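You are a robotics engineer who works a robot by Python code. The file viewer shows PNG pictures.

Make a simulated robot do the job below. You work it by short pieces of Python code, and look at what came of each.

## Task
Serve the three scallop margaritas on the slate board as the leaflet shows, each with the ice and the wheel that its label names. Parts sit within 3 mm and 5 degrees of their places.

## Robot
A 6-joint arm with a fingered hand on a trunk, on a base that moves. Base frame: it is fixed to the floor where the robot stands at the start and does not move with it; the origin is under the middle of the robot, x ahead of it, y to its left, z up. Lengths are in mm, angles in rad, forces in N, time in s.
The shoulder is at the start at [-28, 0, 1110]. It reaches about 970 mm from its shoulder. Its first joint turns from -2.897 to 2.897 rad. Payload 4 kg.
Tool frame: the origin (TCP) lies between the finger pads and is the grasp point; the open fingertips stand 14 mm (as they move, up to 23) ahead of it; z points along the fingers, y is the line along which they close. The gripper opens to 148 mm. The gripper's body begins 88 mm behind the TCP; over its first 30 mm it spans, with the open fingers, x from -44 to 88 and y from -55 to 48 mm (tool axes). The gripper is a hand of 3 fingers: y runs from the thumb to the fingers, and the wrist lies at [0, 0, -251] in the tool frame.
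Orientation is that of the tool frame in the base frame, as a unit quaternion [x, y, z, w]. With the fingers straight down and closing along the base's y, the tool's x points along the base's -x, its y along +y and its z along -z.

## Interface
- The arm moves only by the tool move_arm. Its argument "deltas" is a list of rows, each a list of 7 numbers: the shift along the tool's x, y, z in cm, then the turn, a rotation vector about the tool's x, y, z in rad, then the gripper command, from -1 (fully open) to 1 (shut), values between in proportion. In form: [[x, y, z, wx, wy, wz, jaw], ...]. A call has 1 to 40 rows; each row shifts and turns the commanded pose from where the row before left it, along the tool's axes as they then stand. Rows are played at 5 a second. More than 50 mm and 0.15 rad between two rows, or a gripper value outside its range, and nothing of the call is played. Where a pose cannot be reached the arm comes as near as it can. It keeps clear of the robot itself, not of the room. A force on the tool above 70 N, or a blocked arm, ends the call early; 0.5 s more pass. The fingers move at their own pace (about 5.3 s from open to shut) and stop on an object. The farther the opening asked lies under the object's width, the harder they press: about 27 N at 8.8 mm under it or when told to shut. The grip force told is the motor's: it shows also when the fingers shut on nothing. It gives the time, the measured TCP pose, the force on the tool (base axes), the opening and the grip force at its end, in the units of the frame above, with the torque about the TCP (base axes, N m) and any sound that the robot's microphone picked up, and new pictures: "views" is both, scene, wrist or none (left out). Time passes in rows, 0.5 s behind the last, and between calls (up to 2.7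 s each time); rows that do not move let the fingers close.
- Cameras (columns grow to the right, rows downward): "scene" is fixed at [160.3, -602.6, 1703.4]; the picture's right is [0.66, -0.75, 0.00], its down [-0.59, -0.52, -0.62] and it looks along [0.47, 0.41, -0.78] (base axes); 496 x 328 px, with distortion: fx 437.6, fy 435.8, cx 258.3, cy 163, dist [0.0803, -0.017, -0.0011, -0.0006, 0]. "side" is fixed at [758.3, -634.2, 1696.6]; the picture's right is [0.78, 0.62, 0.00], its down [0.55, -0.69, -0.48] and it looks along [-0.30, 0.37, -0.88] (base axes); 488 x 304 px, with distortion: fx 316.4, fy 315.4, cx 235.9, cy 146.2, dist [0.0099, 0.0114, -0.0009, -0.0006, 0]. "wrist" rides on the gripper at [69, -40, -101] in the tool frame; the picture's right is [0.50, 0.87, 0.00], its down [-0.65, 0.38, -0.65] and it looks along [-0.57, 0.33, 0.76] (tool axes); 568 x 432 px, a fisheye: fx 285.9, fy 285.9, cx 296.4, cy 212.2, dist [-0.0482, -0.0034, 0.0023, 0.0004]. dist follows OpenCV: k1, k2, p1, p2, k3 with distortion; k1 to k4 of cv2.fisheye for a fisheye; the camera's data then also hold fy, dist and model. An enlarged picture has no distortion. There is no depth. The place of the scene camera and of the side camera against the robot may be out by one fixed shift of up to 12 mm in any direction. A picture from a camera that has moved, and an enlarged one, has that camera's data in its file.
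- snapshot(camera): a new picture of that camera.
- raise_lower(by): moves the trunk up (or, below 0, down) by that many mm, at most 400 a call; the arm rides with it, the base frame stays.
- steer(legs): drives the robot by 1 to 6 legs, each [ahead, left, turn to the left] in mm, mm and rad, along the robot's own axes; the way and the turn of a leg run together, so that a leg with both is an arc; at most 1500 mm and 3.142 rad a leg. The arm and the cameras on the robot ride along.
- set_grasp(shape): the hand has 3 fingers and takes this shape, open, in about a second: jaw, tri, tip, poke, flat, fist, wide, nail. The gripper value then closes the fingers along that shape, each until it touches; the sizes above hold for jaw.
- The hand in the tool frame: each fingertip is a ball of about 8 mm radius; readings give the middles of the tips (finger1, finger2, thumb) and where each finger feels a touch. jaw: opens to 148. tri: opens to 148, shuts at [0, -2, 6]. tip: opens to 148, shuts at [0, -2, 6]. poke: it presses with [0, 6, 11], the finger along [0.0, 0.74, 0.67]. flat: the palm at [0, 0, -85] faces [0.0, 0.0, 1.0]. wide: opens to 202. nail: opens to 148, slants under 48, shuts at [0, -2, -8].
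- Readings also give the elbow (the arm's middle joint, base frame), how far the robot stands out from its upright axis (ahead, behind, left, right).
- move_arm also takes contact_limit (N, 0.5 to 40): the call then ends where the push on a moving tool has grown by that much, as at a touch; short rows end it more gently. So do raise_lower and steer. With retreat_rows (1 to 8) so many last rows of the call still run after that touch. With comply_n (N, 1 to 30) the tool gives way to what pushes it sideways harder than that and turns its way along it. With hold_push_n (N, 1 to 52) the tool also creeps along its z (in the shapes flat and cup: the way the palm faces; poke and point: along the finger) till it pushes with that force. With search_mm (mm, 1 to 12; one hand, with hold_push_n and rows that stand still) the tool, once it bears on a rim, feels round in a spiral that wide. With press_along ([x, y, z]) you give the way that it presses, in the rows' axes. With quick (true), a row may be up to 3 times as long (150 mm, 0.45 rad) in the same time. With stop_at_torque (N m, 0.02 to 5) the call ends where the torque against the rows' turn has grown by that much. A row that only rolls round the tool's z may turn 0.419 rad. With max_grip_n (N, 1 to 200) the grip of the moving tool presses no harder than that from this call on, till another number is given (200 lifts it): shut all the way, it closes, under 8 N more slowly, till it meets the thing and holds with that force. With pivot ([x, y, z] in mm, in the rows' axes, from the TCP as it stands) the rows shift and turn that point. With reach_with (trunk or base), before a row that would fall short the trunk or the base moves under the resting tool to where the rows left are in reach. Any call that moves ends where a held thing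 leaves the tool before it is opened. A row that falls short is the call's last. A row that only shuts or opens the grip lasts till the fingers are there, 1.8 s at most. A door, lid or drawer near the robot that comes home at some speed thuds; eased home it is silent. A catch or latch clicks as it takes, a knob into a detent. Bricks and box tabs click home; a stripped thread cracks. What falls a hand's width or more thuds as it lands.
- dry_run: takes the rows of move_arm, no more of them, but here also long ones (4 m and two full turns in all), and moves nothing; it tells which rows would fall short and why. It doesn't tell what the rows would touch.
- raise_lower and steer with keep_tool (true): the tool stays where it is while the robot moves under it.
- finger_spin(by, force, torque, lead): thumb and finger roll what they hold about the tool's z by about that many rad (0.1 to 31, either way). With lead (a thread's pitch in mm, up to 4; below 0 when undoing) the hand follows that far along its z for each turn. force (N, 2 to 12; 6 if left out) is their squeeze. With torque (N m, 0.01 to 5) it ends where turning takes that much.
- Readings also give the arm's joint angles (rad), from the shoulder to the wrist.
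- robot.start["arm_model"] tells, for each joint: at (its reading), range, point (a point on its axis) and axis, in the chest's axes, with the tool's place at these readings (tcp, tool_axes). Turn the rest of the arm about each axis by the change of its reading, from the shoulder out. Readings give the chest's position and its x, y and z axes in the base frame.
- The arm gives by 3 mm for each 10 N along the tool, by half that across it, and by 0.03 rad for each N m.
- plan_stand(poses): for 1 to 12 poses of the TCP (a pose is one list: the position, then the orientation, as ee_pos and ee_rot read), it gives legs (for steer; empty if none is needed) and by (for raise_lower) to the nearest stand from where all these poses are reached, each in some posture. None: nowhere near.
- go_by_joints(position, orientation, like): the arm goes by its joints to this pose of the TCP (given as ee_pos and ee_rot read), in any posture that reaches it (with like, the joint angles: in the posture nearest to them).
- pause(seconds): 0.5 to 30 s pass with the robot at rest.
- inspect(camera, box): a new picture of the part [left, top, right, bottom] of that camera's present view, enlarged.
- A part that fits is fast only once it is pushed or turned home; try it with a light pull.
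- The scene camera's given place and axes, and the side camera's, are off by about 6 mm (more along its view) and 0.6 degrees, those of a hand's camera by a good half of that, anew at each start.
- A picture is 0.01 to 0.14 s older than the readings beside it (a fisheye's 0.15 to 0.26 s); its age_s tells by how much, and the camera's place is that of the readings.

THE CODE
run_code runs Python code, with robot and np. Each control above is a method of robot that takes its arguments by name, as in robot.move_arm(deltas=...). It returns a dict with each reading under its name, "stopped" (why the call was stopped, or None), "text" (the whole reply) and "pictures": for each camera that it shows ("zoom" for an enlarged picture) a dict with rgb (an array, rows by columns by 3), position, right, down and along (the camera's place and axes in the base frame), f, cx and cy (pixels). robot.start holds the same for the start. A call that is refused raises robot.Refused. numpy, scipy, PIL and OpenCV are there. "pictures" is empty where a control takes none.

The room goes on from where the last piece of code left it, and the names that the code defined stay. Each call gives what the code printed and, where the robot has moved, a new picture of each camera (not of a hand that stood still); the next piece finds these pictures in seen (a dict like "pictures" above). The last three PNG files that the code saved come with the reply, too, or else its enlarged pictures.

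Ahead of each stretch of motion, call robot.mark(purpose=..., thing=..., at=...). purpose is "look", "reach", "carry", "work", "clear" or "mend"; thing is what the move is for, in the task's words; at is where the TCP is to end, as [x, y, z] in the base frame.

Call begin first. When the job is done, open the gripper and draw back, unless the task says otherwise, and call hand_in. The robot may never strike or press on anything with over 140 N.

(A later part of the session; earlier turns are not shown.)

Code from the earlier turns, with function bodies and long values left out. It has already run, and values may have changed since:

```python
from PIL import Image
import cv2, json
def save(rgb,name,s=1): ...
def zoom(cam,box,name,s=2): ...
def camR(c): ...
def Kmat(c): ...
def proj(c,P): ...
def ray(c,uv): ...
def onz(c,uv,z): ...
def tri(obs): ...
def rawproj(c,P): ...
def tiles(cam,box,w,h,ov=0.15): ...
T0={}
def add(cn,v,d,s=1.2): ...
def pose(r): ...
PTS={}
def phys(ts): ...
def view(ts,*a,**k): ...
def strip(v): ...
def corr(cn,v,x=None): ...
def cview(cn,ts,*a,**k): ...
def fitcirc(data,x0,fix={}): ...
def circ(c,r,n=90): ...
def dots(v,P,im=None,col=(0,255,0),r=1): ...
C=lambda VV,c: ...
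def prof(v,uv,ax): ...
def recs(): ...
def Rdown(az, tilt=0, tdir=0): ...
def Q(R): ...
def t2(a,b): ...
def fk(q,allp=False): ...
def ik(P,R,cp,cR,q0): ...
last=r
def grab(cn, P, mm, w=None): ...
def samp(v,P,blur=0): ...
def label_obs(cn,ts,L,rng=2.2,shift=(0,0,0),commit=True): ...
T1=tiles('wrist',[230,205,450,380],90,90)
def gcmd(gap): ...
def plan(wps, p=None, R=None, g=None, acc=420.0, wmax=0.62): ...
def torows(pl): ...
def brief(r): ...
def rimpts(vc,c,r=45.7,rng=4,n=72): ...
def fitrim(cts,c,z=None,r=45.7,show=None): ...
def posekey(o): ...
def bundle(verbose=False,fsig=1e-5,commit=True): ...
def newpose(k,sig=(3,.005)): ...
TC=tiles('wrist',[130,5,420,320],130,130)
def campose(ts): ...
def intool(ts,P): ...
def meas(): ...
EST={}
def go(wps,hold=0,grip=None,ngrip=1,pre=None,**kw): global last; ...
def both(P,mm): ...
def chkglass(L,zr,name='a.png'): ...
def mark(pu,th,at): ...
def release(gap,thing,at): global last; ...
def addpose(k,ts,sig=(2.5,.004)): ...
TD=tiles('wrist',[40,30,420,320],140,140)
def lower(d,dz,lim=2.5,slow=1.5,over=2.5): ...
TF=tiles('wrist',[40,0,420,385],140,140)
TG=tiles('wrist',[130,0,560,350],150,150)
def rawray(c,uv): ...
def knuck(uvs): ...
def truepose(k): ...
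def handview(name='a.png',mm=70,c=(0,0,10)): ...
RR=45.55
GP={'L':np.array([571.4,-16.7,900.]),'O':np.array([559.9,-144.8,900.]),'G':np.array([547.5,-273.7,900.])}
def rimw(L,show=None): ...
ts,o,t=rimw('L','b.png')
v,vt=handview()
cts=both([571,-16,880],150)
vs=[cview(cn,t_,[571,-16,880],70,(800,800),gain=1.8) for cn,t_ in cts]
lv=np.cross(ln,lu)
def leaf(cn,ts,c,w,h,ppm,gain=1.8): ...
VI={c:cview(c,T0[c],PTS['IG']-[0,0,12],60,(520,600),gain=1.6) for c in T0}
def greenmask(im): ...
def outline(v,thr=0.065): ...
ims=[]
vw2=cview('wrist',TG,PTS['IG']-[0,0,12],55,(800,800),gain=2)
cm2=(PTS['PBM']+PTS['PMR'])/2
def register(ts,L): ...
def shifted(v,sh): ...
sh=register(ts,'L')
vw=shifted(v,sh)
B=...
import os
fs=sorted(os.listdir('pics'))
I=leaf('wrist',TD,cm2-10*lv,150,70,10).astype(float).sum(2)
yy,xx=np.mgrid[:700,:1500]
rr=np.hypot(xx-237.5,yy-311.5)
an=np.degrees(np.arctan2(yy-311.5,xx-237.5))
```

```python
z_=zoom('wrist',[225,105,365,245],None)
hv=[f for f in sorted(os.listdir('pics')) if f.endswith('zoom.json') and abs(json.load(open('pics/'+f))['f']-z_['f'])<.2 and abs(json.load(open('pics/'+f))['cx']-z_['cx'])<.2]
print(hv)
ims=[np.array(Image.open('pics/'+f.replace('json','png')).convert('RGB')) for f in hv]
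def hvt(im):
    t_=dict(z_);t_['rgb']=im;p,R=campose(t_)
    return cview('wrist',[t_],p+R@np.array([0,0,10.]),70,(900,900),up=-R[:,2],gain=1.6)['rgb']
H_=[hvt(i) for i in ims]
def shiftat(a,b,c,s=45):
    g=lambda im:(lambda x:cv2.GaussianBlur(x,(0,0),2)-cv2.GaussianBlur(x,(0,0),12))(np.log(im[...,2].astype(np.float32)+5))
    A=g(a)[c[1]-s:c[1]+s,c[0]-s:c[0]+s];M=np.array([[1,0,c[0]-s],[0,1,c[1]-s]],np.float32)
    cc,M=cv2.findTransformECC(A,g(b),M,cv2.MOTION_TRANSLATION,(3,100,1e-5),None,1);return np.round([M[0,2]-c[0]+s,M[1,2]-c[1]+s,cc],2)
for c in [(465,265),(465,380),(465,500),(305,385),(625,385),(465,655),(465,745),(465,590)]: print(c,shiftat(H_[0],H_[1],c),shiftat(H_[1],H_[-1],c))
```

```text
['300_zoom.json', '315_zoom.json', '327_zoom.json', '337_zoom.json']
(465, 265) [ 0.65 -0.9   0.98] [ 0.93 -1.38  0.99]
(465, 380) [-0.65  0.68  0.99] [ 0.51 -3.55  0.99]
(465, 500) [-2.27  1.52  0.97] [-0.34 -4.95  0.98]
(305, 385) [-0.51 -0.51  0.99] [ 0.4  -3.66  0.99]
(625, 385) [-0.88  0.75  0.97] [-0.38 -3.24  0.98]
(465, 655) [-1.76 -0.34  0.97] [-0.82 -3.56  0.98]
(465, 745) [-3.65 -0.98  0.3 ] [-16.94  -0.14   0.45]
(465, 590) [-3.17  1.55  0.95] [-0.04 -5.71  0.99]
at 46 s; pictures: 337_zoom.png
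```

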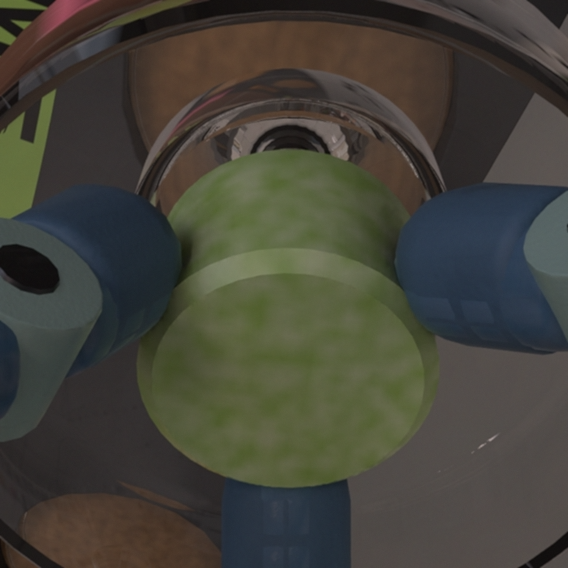

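```python
t_before=t.copy();p=EST['p'].copy()
mark("carry","lime ice",p+[0.4,-0.9,-10])
go([dict(p=p+[0.4,-0.9,1.0],v=10)])
ts,o,t=rimw('L');print('tool moved',EST['R']@(t_before-t))
v,vt=handview();H_.append(v['rgb'])
for c in [(465,265),(465,380),(465,500),(465,655)]: print(c,shiftat(H_[1],H_[-1],c))
cts=both([571,-16,880],150);vs=[cview(cn,t_,[571,-16,880],70,(800,800),gain=1.8) for cn,t_ in cts]
save(np.hstack([dots(v_,circ(GP['L']-[0,0,25],18.4,36),col=(255,0,0)) for v_ in vs]),'b.png')
```

```text
t 46.9 pos [569.1 -16.9 901.2] az -14.86 z [0.0004, 0.0028, -1.0] F [-0.4, -0.6, -0.2] M [-0.02, 0.01, -0.03] gap 31.7 grip 4.8 stopped None
   tips [[20.5, 12.4, 5.8], [-22.5, 12.9, 6.3], [-0.3, -22.8, 6.3]] q [-0.442, 0.414, 0.0, 1.972, -0.103, 0.625, 0.78] chest [123.1, -210.3, 1115.2]
    {'touch': [[15.4, 9.3, 5.8], [-17.2, 8.6, 6.0], [-0.9, -18.1, 6.4]], "joints allow a turn about the tool's z of": [2.094, -3.665]}
   rows 1 err [-0.4  -0.55  0.19] [ 0.08 -0.02  0.06]
rim (array([570.81, -17.4 , 900.68,  45.55]), 0.35, [50]) in tool [-0.76  1.37 -0.32]
tool moved [-0.13 -0.07  0.16]
(465, 265) [ 0.42 -1.1   0.99]
(465, 380) [-0.04 -2.35  0.99]
(465, 500) [-0.45 -3.04  0.98]
(465, 655) [-0.53 -2.2   0.99]
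at 47 s; pictures: scene, wrist, side, a.png, b.png
```

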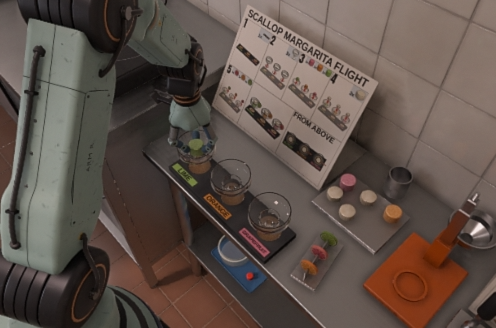

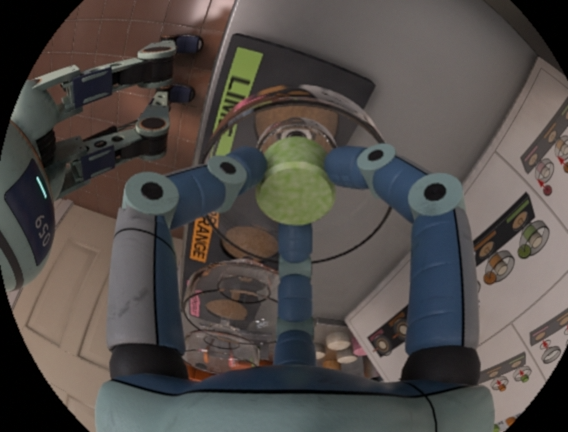

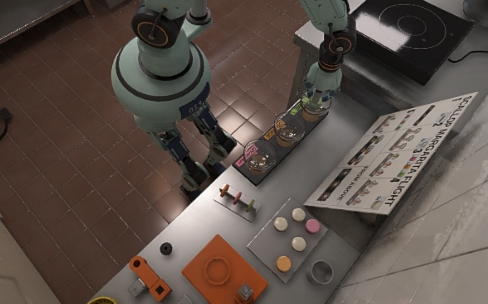

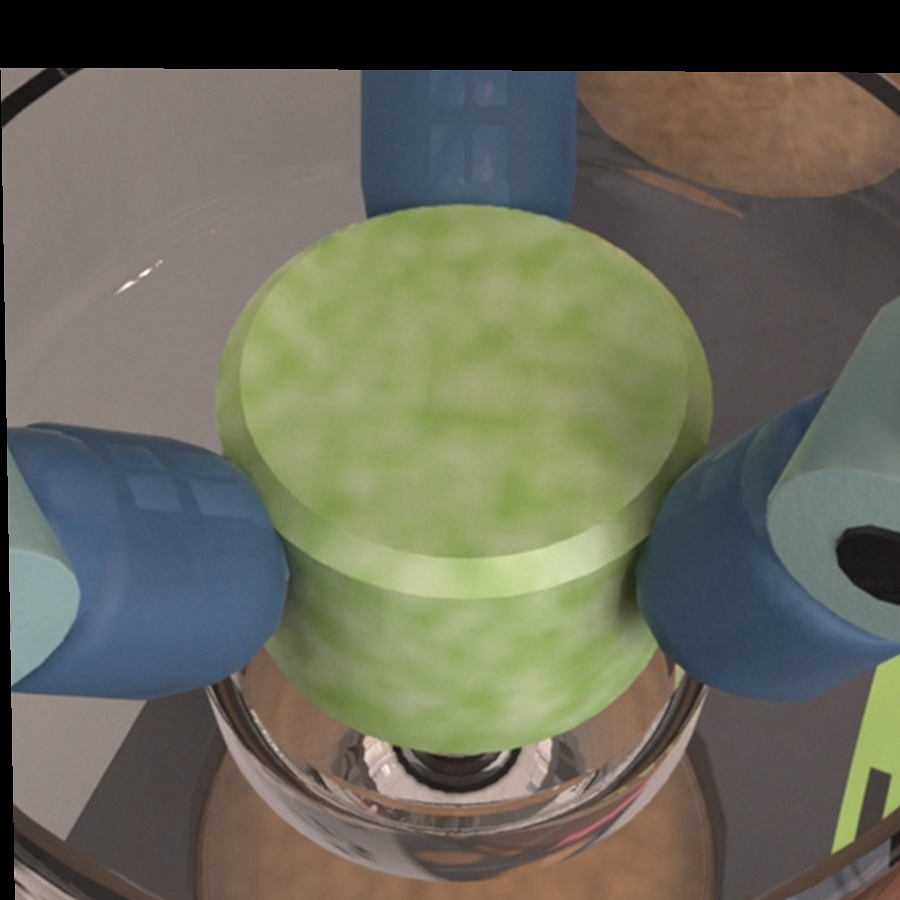

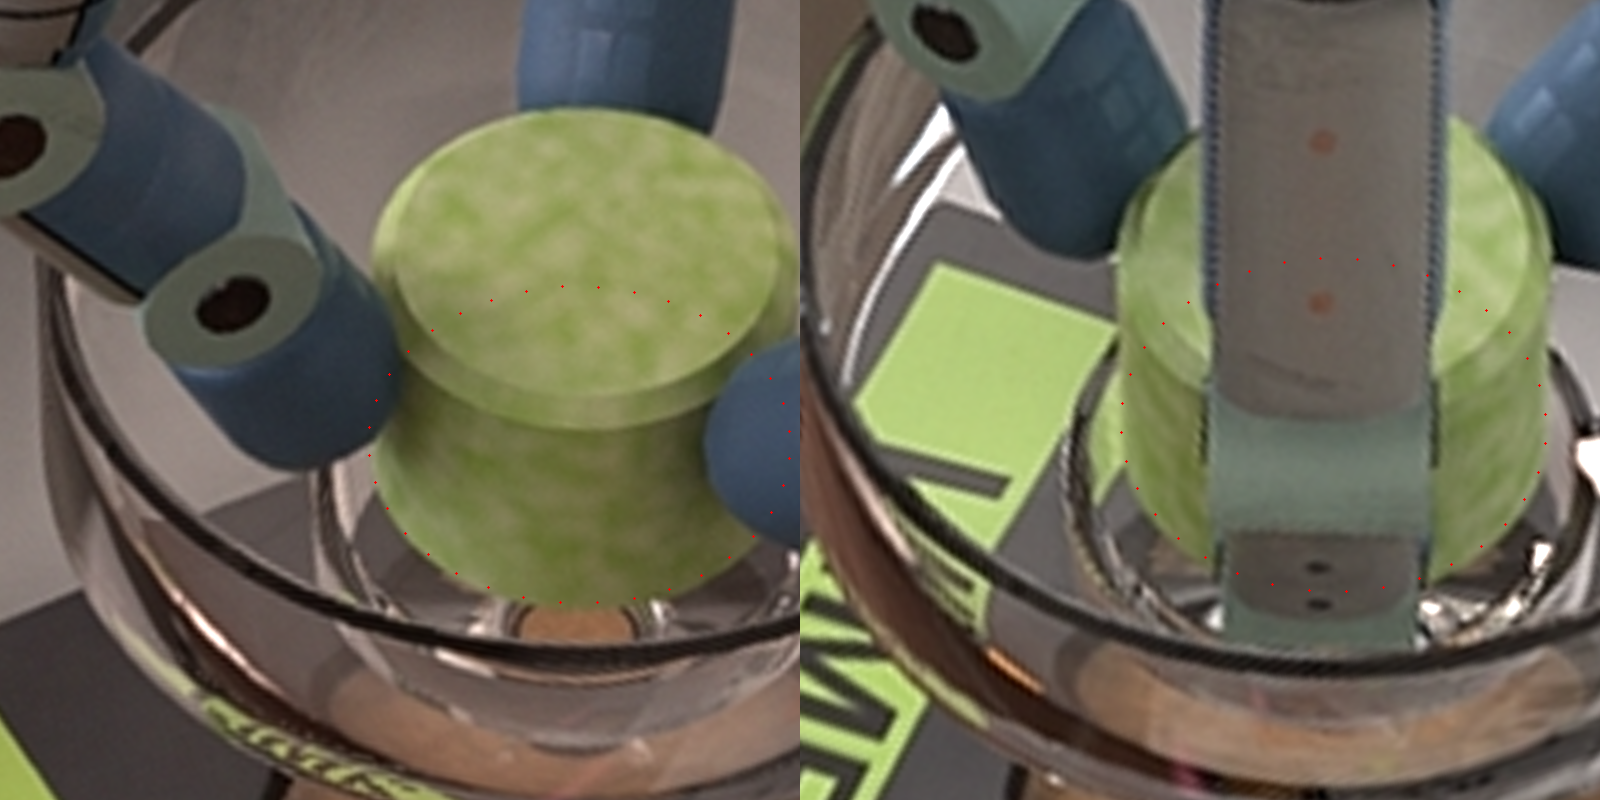

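```python
p=EST['p'].copy()
go([dict(p=p+[-0.15,0,-3.5],v=7,b=0),dict(p=p+[-0.15,0,-11.5],v=20)],contact_limit=3)
ts,o,t=rimw('L')
v,vt=handview();H_.append(v['rgb'])
for c in [(465,265),(465,380),(465,500),(305,385),(625,385)]: print(c,shiftat(H_[-2],H_[-1],c))
cts=both([571,-16,880],150);vs=[cview(cn,t_,[571,-16,880],130,(800,800),gain=1.8) for cn,t_ in cts]
save(np.hstack([v_['rgb'] for v_ in vs]),'b.png')
```

```text
t 48.0 pos [569.2 -16.4 900.9] az -14.86 z [0.0004, 0.0028, -1.0] F [-0.2, 0.5, 0.9] M [-0.01, -0.03, 0.05] gap 30.5 grip 5.3 stopped stopped in row 3: the force on the tool changed by as much as was asked; the commanded pose now lies on the row's line, as far along as the tool got
   tips [[20.5, 12.4, 5.8], [-22.5, 12.9, 6.3], [-0.3, -22.8, 6.3]] q [-0.443, 0.414, 0.0, 1.974, -0.105, 0.621, 0.784] chest [123.0, -210.3, 1115.2]
    {'touch': [[15.6, 8.6, 6.5], [-16.7, 9.5, 6.3], [-1.1, -18.7, 5.8]], "joints allow a turn about the tool's z of": [2.094, -3.665], 'stopped in row 3': "the force on the tool changed by as much as was asked; the commanded pose now lies on the row's line, as far along as the tool got"}
   rows 5 err [-0.35  0.4  11.62] [ 0.02 -0.02  0.08]
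rim (array([570.4 , -16.31, 901.11,  45.55]), 0.3, [50]) in tool [-0.64  1.52 -0.45]
(465, 265) [-0.95  1.57  0.99]
(465, 380) [-0.43  2.85  0.99]
(465, 500) [-0.11  3.68  0.98]
(305, 385) [-0.53  3.2   0.99]
(625, 385) [-0.46  2.56  0.98]
at 48 s; pictures: scene, wrist, side, a.png, b.png
```

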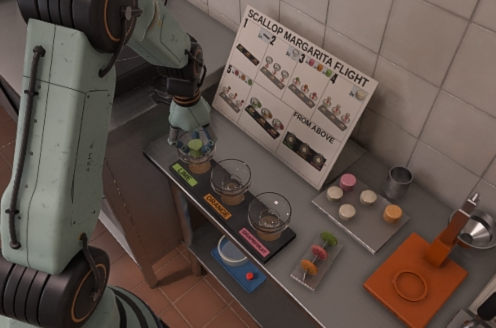

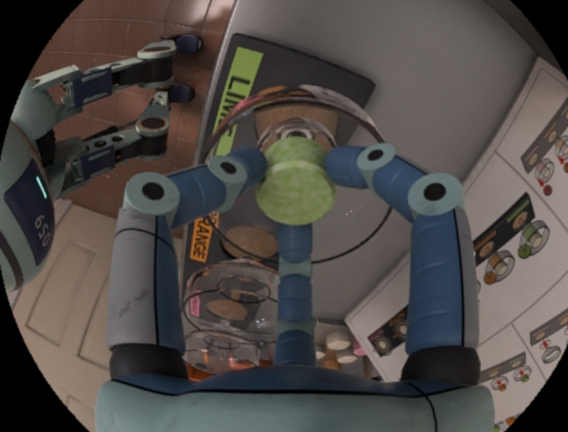

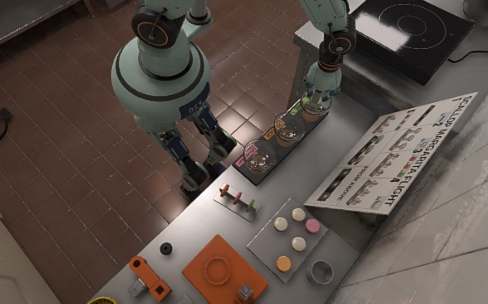

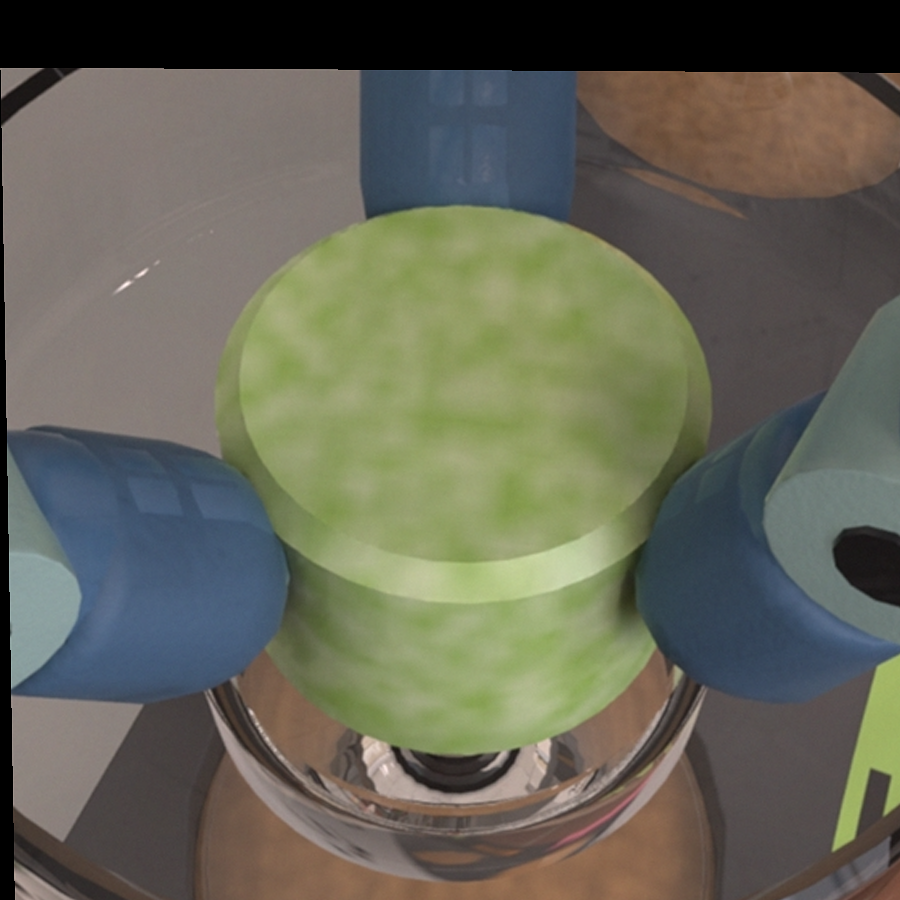

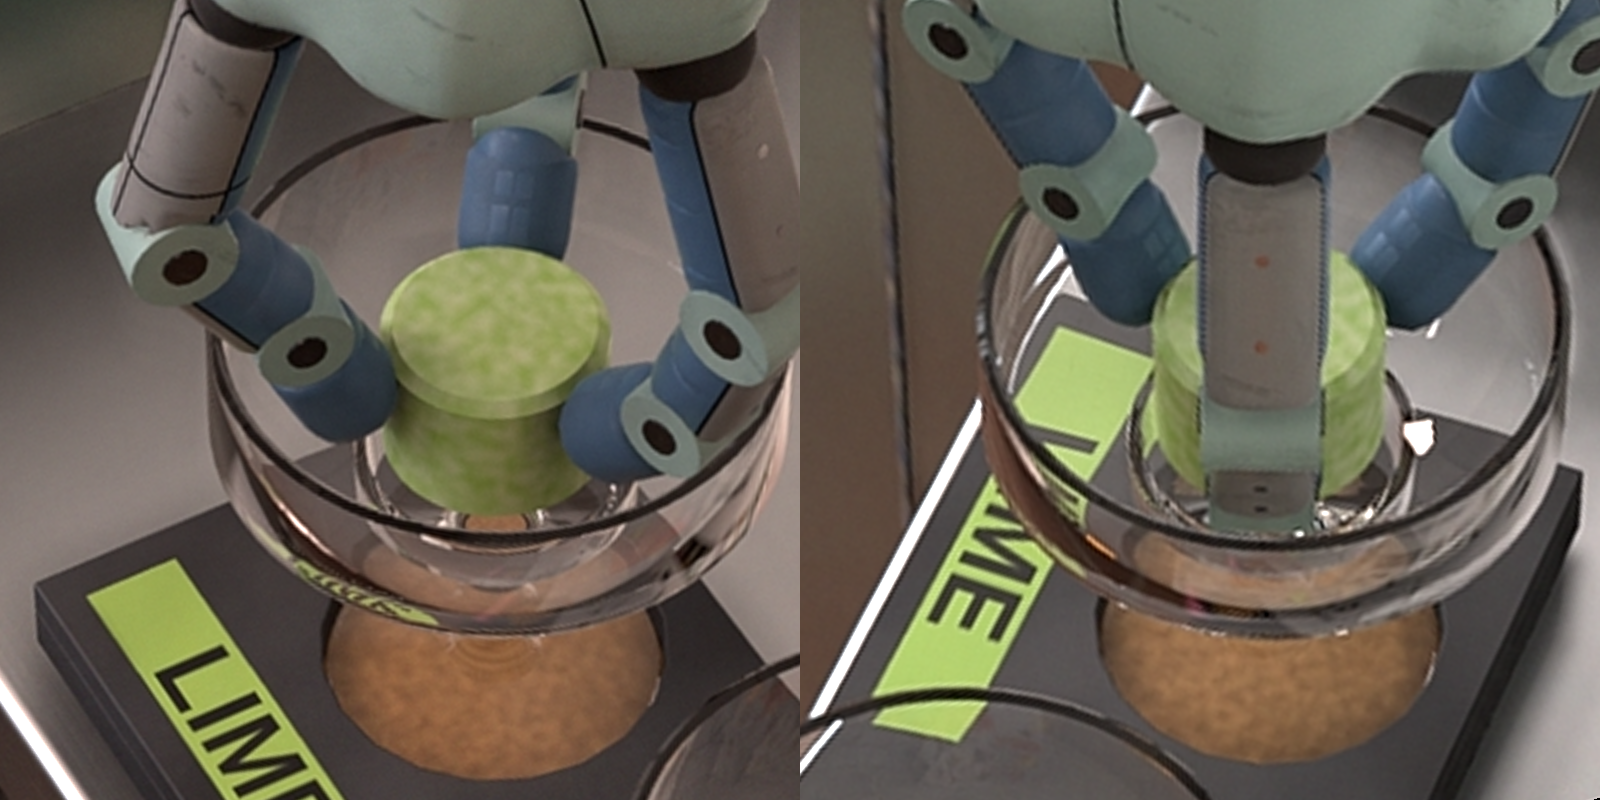

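```python
o=fitrim(cts,GP['L'],r=RR);print(o)
vs=[cview(cn,t_,[571,-16,880],70,(800,800),gain=1.8) for cn,t_ in cts]
def cview2(cn,ts,P,*a,**k):
    # centred on P after correction
    P=np.array(P,float);v=cview(cn,ts,P,50,(8,8));o_,d_=ray(v,(4,4));Q_=o_+d_*((P-o_)@d_)
    return cview(cn,ts,P+(P-Q_),*a,**k)
vs=[cview2(cn,t_,GP['L']-[0,0,20],60,(800,900),gain=1.8) for cn,t_ in cts]
save(np.hstack([dots(v_,circ(GP['L']-[0,0,2],18.45,36),dots(v_,circ(GP['L']-[0,0,25.8],18.45,36),col=(255,0,0)),col=(0,0,255)) for v_ in vs]),'b.png')
print(last['text'])
```

```text
(array([570.92, -17.01, 900.14,  45.55]), 0.31, [50, 57])
t: 48.0
ee_pos: [569.2, -16.4, 900.9]
ee_rot: [0.793, 0.61, 0.001, -0.001]
contact_force: [-0.2, 0.5, 0.9]
moment: [-0.01, -0.03, 0.05]
finger_gap: 30.5
gripper_force: 5.3
shape: jaw
fingertips: [[20.5, 12.4, 5.8], [-22.5, 12.9, 6.3], [-0.3, -22.8, 6.3]]
touch: [[15.6, 8.6, 6.5], [-16.7, 9.5, 6.3], [-1.1, -18.7, 5.8]]
joint angles: [-0.443, 0.414, 0.0, 1.974, -0.105, 0.621, 0.784]
elbow: [364.6, -130.5, 1410.5]
joints allow a turn about the tool's z of: [2.094, -3.665]
trunk travel left (down, up): [-261.0, 56.0]
robot x, y, heading: [177.7, -213.4, -0.006]
stands out: [448.0, 287.0, 359.0, 260.0]
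chest position: [123.0, -210.3, 1115.2]
chest axes: [[0.9894, 0.0001, -0.1454], [-0.0001, 1.0, 0.0], [0.1454, 0.0, 0.9894]]
stopped in row 3: the force on the tool changed by as much as was asked; the commanded pose now lies on the row's line, as far along as the tool got
at 48 s; pictures: b.png
```

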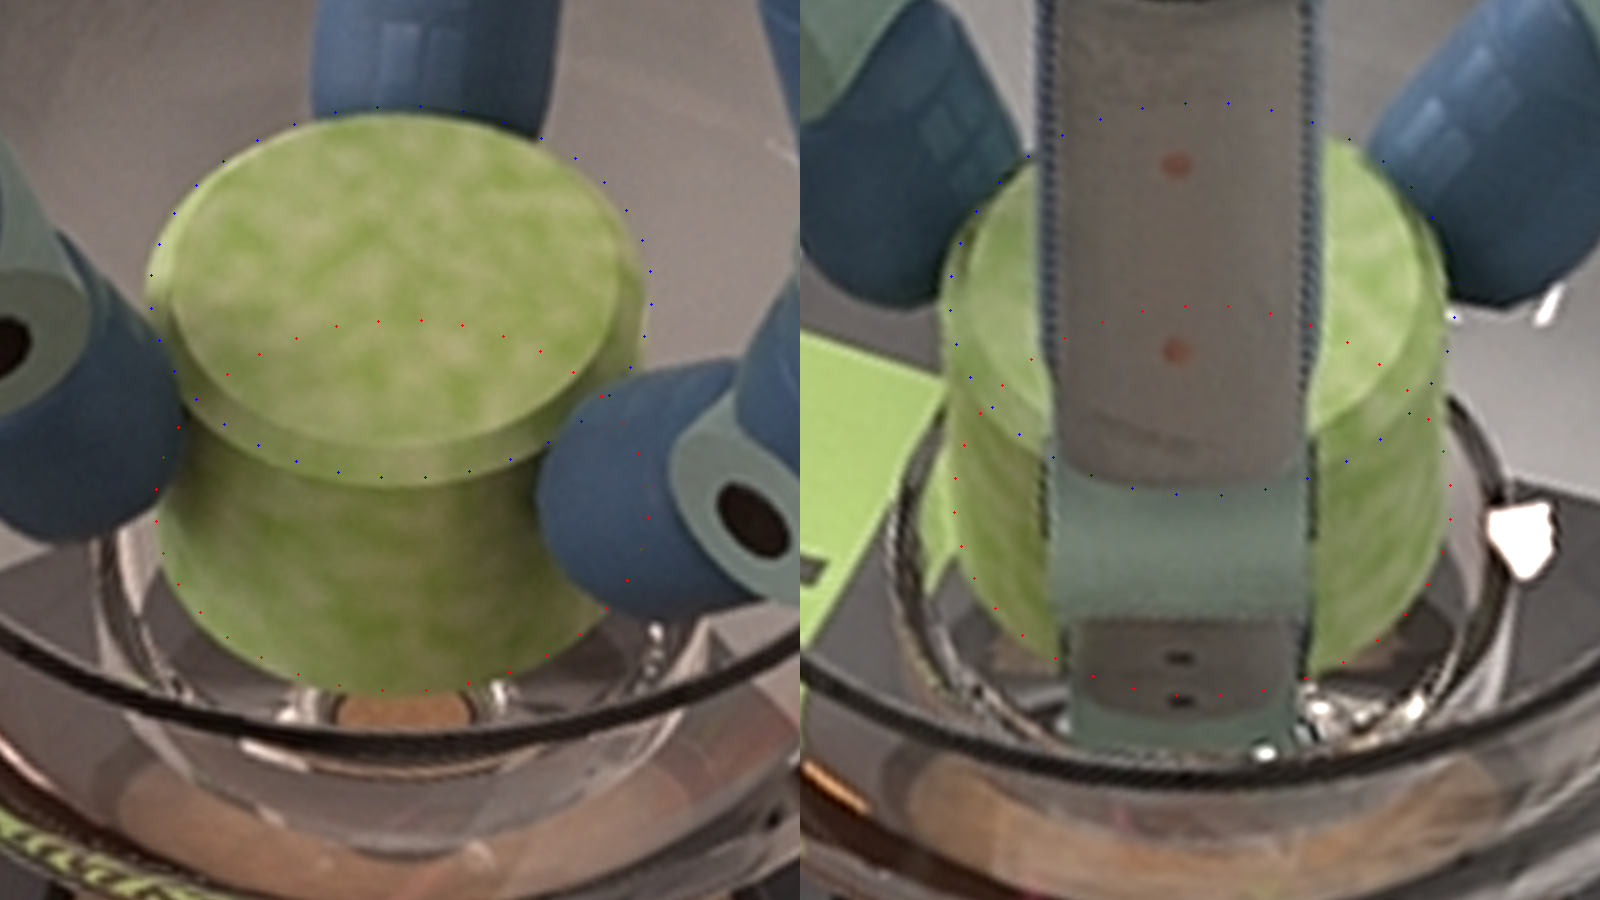

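```python
p=EST['p'].copy();vs_old=vs
go([dict(p=p+[1.1,-0.35,-0.7],v=3)],contact_limit=5)
def wellview(L,dz=0,name='b.png',r=18.45,h=23.8):
    cts=both(GP[L]-[0,0,20],150);o=fitrim(cts,GP[L],r=RR,z=900.1);print('rim',o);GP[L]=o[0][:3]
    vs=[cview2(cn,t_,GP[L]-[0,0,20-dz],60,(800,900),gain=1.8) for cn,t_ in cts]
    save(np.hstack([dots(v_,circ(GP[L]-[0,0,2-dz],r,36),dots(v_,circ(GP[L]-[0,0,2+h-dz],r,36),col=(255,0,0)),col=(0,0,255)) for v_ in vs]),name)
    return vs
vs=wellview('L')
v,vt=handview()
```

```text
t 49.0 pos [571.  -17.  900.3] az -14.95 z [0.0004, 0.0028, -1.0] F [-0.9, -0.3, 2.4] M [-0.06, -0.03, 0.0] gap 32.4 grip 4.6 stopped None
   tips [[20.5, 12.4, 5.8], [-22.5, 12.9, 6.3], [-0.3, -22.8, 6.3]] q [-0.442, 0.417, 0.0, 1.97, -0.105, 0.623, 0.782] chest [122.9, -210.3, 1115.2]
    {'touch': [[15.9, 9.5, 6.3], [-17.4, 9.3, 5.6], [-2.0, -18.2, 5.2]], "joints allow a turn about the tool's z of": [2.094, -3.665]}
   rows 3 err [0.34 0.43 0.03] [-0.   -0.04  0.  ]
rim (array([571.87, -17.4 , 900.1 ,  45.55]), 0.36, [49, 57])
at 49 s; pictures: scene, wrist, side, b.png, a.png
```

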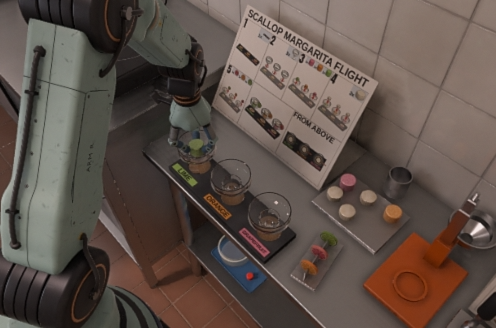

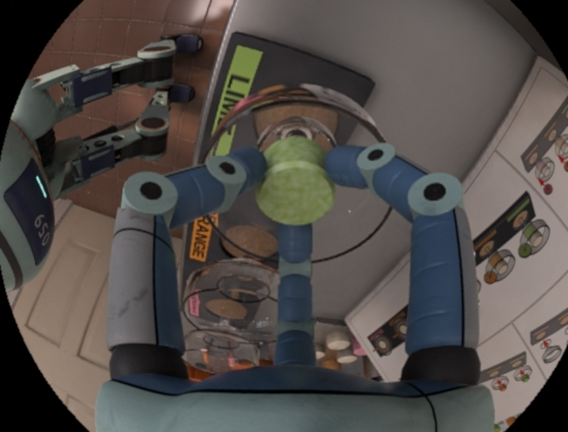

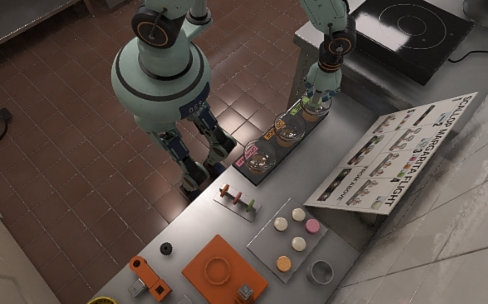

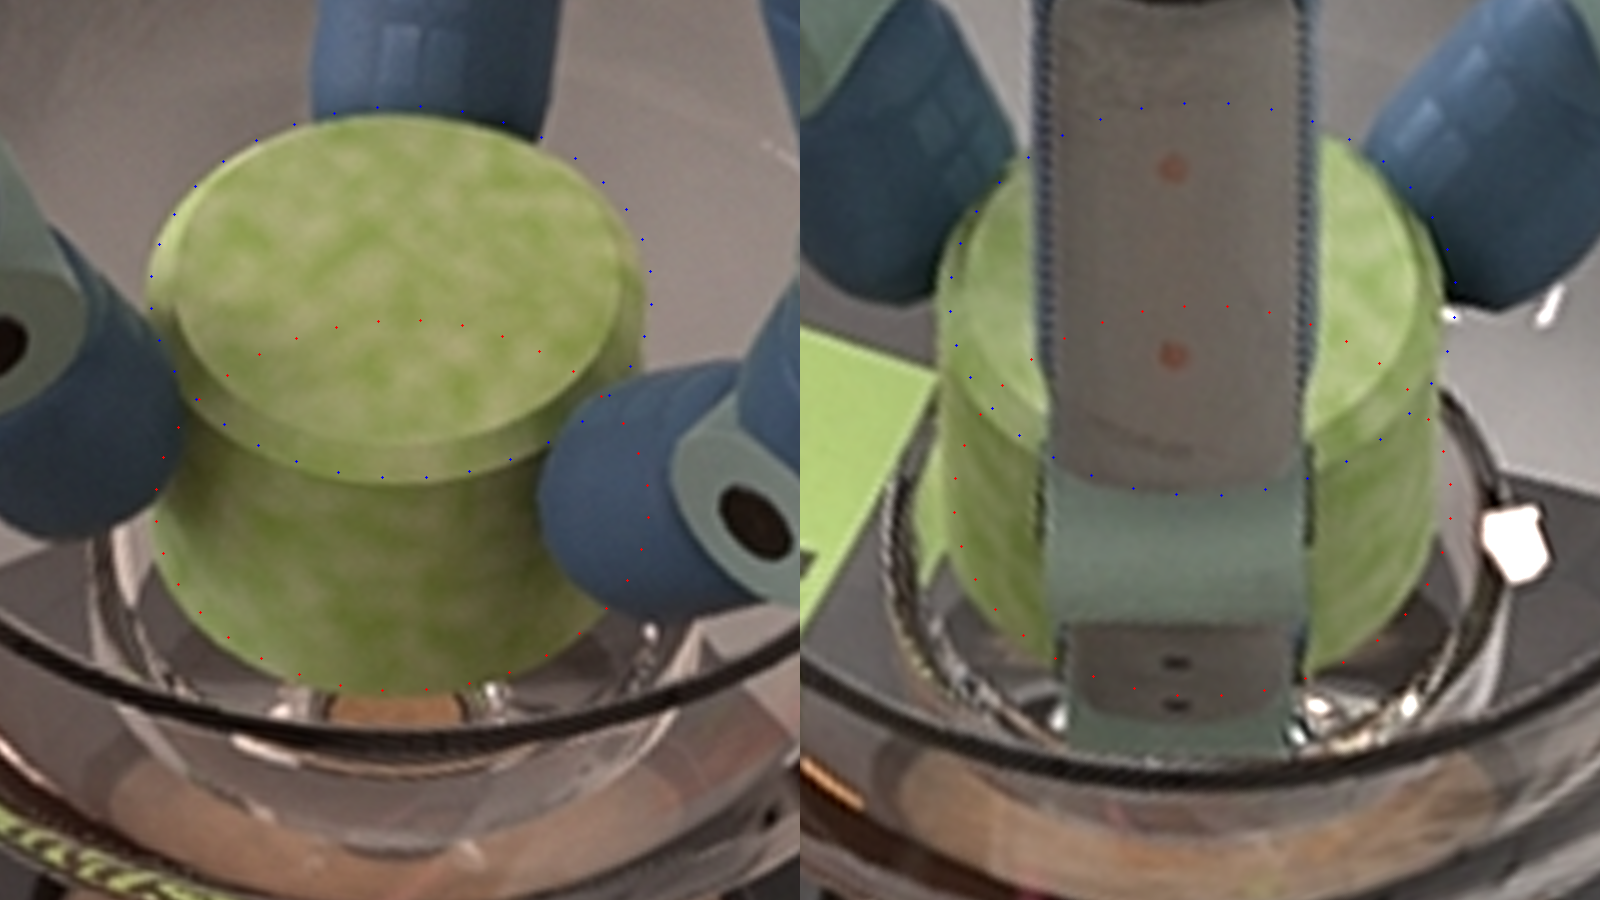

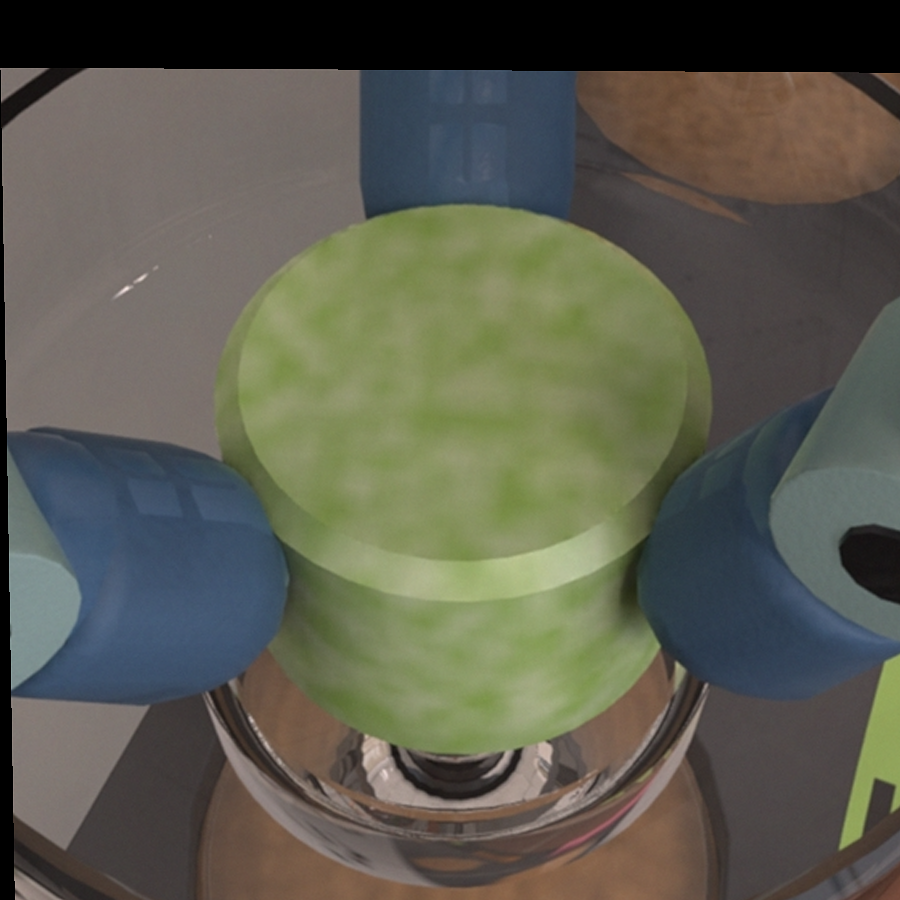

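```python
c=fitrim([('wrist',TC)],[570.1,-15.78,913.55],r=RR)[0][:3]
v1=cview2('wrist',TC,c-[0,0,35],58,(1100,1000),gain=1.9)
im=dots(v1,circ(c-[0,0,28],19,48),col=(255,0,0));im=dots(v1,circ(c-[0,0,44],19,48),im,col=(0,255,0));save(im,'a.png')
c2=fitrim([('wrist',TG)],[559,-145,900],r=RR)[0][:3]
v2=cview2('wrist',TG,c2-[0,0,35],58,(1100,1000),gain=1.9)
im=dots(v2,circ(c2-[0,0,28],19,48),col=(255,0,0));im=dots(v2,circ(c2-[0,0,44],19,48),im,col=(0,255,0));save(im,'b.png')
tsO=grab('wrist',GP['O']-[0,0,25],130,w=70);c3=fitrim([('wrist',tsO)],GP['O'],r=RR,z=900.5)[0][:3];print(c3)
v3=cview2('wrist',tsO,c3-[0,0,35],70,(1100,900),gain=1.9)
im=dots(v3,circ(c3-[0,0,28],19,48),col=(255,0,0));im=dots(v3,circ(c3-[0,0,44],19,48),im,col=(0,255,0));save(im,'c.png')
```

```text
[ 559.91 -142.68  900.5 ]
at 49 s; pictures: a.png, b.png, c.png
```

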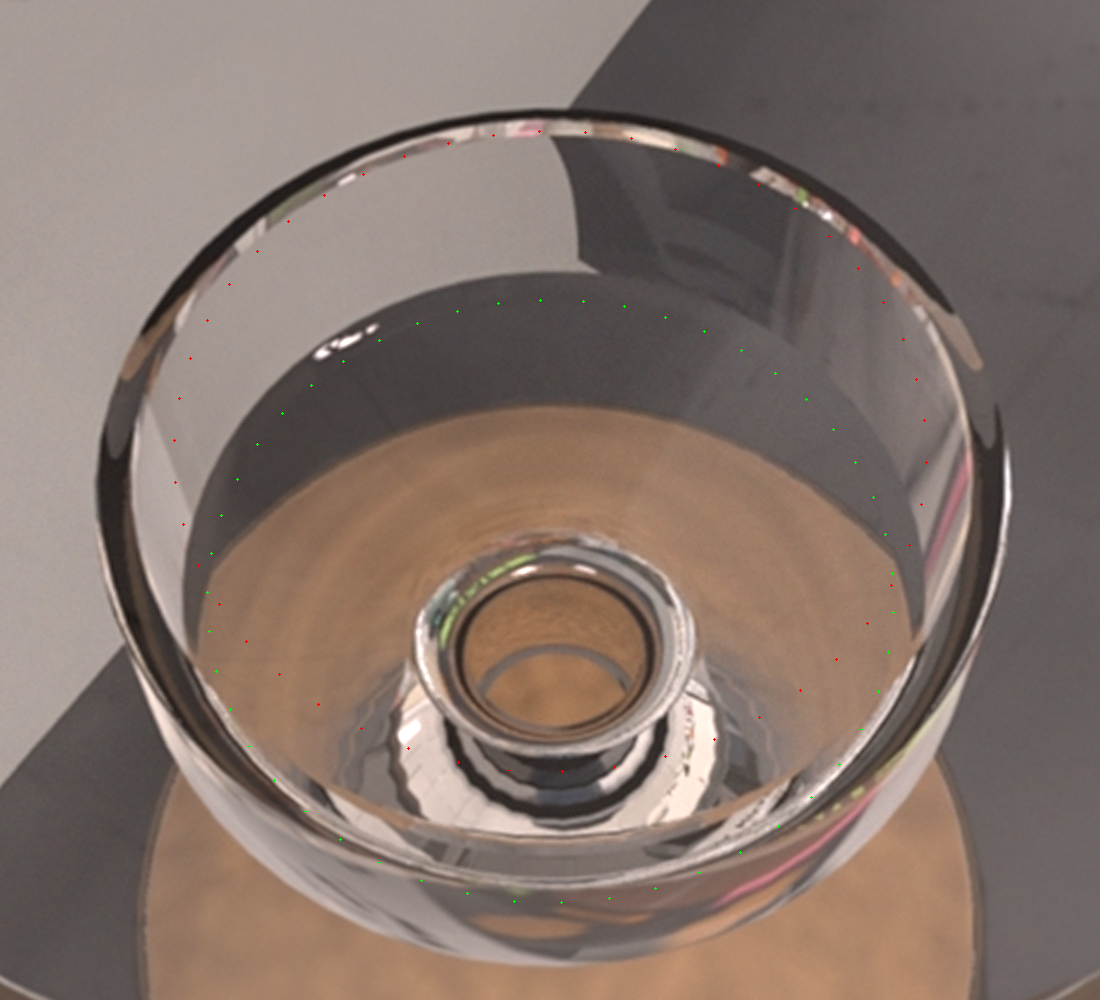

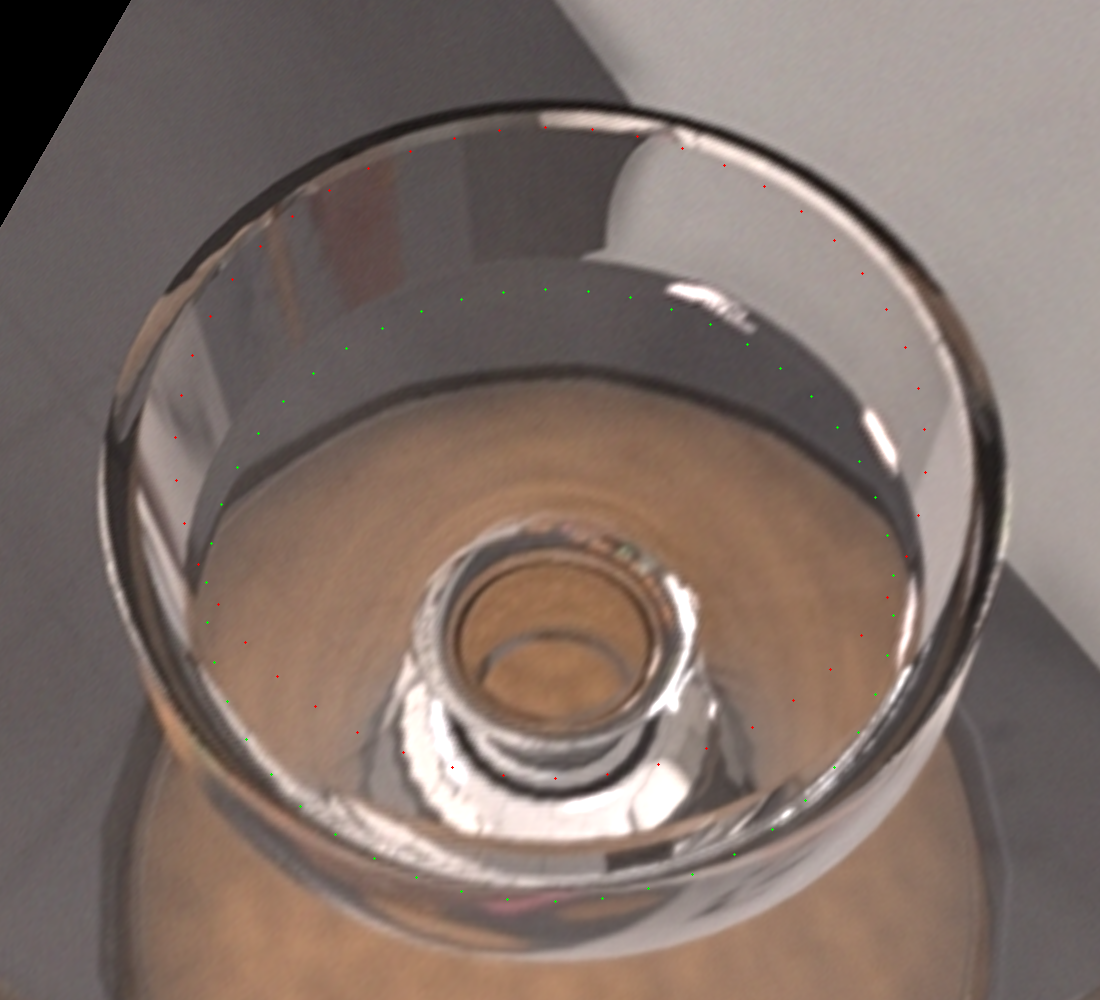

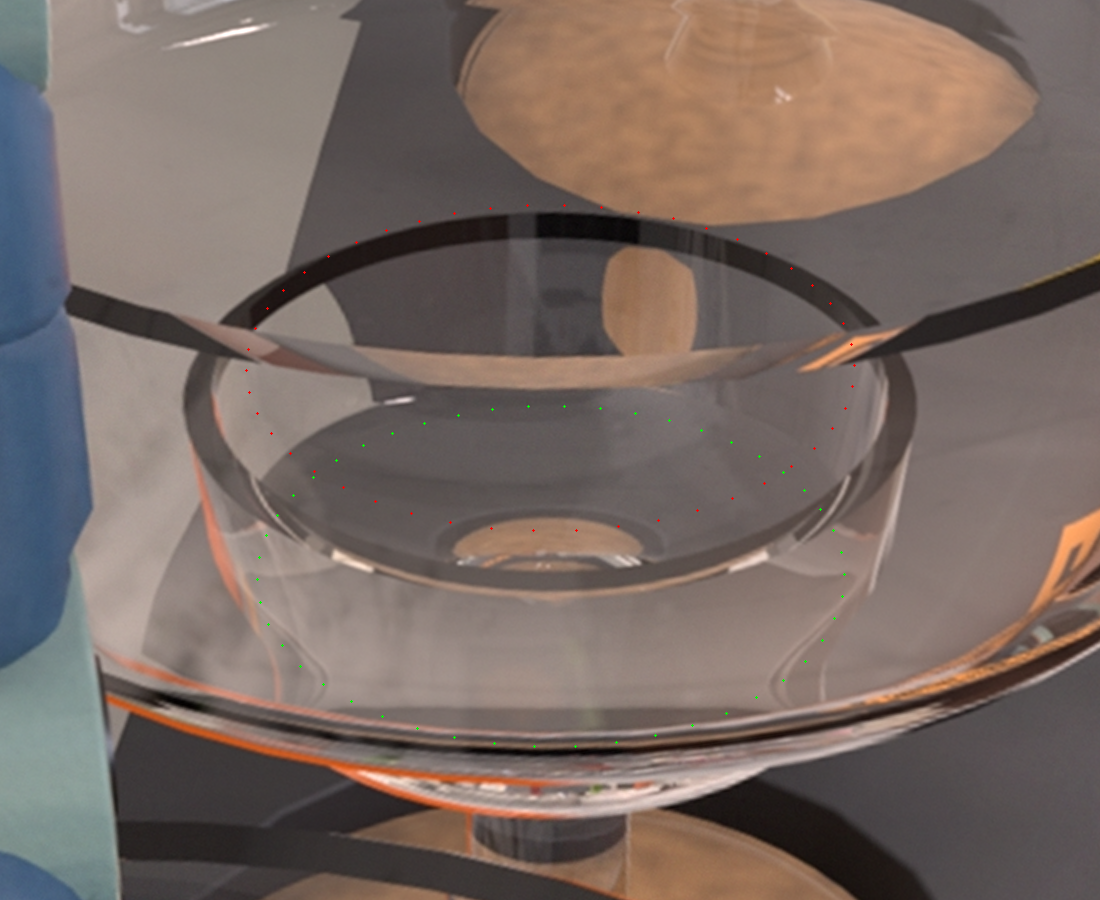

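```python
Fs=[];Ms=[]
for i in range(6):
    r=robot.pause(seconds=0.5);Fs.append(r['mean force']);Ms.append(r['moment']);print(r['t'],r['mean force'],r['moment'],r['touch'],r['gripper_force'])
F=np.mean(Fs,0)+[0,0,.28];M=np.mean(Ms,0);print(F,M,'contact x,y',(-M[1]-0.028*F[0])/F[2]*1000,(M[0]-0.028*F[1])/F[2]*1000)
print(r['text'])
```

```text
49.5 [-0.63, 0.4, 1.87] [-0.06, -0.04, -0.01] [[15.2, 8.7, 5.7], [-16.7, 9.1, 5.9], [-1.4, -17.9, 5.5]] 5.9
50.0 [-0.49, 0.16, 2.45] [-0.03, -0.06, 0.0] [[15.2, 9.2, 5.7], [-18.1, 9.0, 5.8], [-1.0, -18.2, 5.5]] 6.1
50.5 [-0.01, 0.13, 2.65] [-0.04, -0.06, 0.0] [[14.6, 9.0, 6.1], [-16.9, 8.7, 6.6], [-1.0, -17.4, 6.0]] 6.0
51.0 [-0.39, -0.01, 2.23] [-0.04, -0.08, -0.03] [[16.1, 8.6, 5.9], [-17.1, 8.8, 6.0], [-1.2, -18.2, 5.9]] 6.2
51.5 [-0.46, 0.48, 2.3] [-0.03, -0.06, 0.01] [[15.7, 9.4, 6.3], [-17.3, 9.5, 5.3], [-0.4, -18.0, 6.2]] 5.9
52.0 [-0.4, 0.22, 2.3] [-0.04, -0.04, 0.0] [[15.8, 8.7, 6.1], [-16.9, 9.4, 5.2], [0.0, -17.9, 5.5]] 6.1
[-0.4   0.23  2.58] [-0.04 -0.06 -0.01] contact x,y 26.268733850129195 -18.0
t: 52.0
ee_pos: [570.9, -16.9, 900.2]
ee_rot: [0.792, 0.61, 0.001, 0.0]
contact_force: [-0.5, 0.5, 2.3]
mean force: [-0.4, 0.22, 2.3]
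moment: [-0.04, -0.04, 0.0]
finger_gap: 31.1
gripper_force: 6.1
shape: jaw
fingertips: [[19.3, 12.3, 5.5], [-21.8, 13.1, 6.7], [-0.3, -22.8, 6.3]]
touch: [[15.8, 8.7, 6.1], [-16.9, 9.4, 5.2], [0.0, -17.9, 5.5]]
joint angles: [-0.443, 0.417, 0.0, 1.97, -0.105, 0.621, 0.784]
elbow: [367.7, -127.7, 1409.5]
trunk travel left (down, up): [-261.0, 56.0]
robot x, y, heading: [177.7, -213.4, -0.006]
stands out: [449.0, 287.0, 359.0, 260.0]
chest position: [123.0, -210.3, 1115.2]
chest axes: [[0.9894, 0.0001, -0.1453], [-0.0001, 1.0, 0.0], [0.1453, 0.0, 0.9894]]
at 52 s; pictures: scene, wrist, side
```

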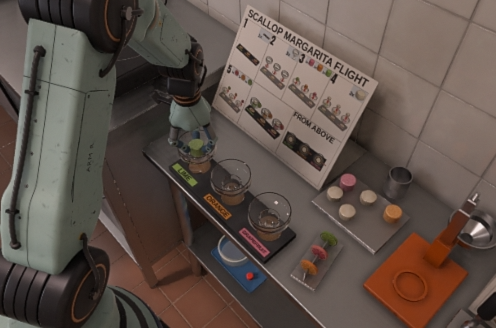

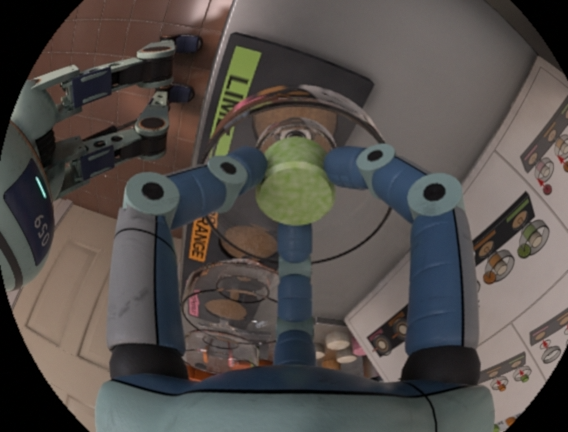

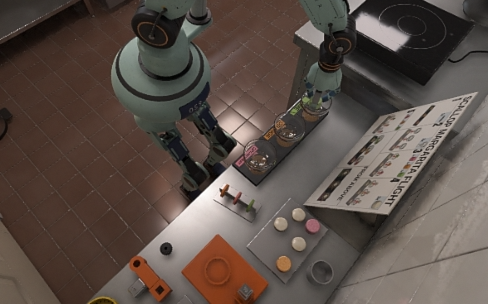

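```python
p=EST['p'].copy()
mark("work","lime ice",p+[-0.9,0.35,-11])
go([dict(p=p+[-0.9,0.35,-0.2],v=5,b=0),dict(p=p+[-0.9,0.35,-11],v=8)],contact_limit=9,max_grip_n=12)
ts,o,t=rimw('L')
vs=wellview('L',dz=t[2]+0.5)
v,vt=handview()
```

```text
t 53.7 pos [569.  -15.3 899.2] az -14.79 z [0.0072, 0.0005, -1.0] F [-0.7, -0.2, 1.0] M [-0.01, -0.07, -0.01] gap 31.1 grip 11.8 stopped stopped in row 6: the force on the tool changed by as much as was asked; the commanded pose now lies on the row's line, as far along as the tool got
   tips [[20.6, 10.8, 6.1], [-21.0, 11.9, 5.5], [-0.3, -22.8, 6.3]] q [-0.447, 0.414, 0.0, 1.981, -0.115, 0.609, 0.796] chest [123.0, -210.3, 1115.2]
    {'touch': [[14.8, 8.0, 6.8], [-17.3, 8.9, 6.1], [0.1, -17.5, 6.3]], "joints allow a turn about the tool's z of": [2.094, -3.665], 'stopped in row 6': "the force on the tool changed by as much as was asked; the commanded pose now lies on the row's line, as far along as the tool got"}
   rows 8 err [0.76 0.28 9.95] [-0.1  -0.47  0.08]
rim (array([574.2 , -17.73, 900.76,  45.55]), 0.25, [48]) in tool [-1.4   3.23 -1.85]
rim (array([573.03, -17.57, 900.1 ,  45.55]), 0.37, [48, 55])
at 54 s; pictures: scene, wrist, side, b.png, a.png
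```

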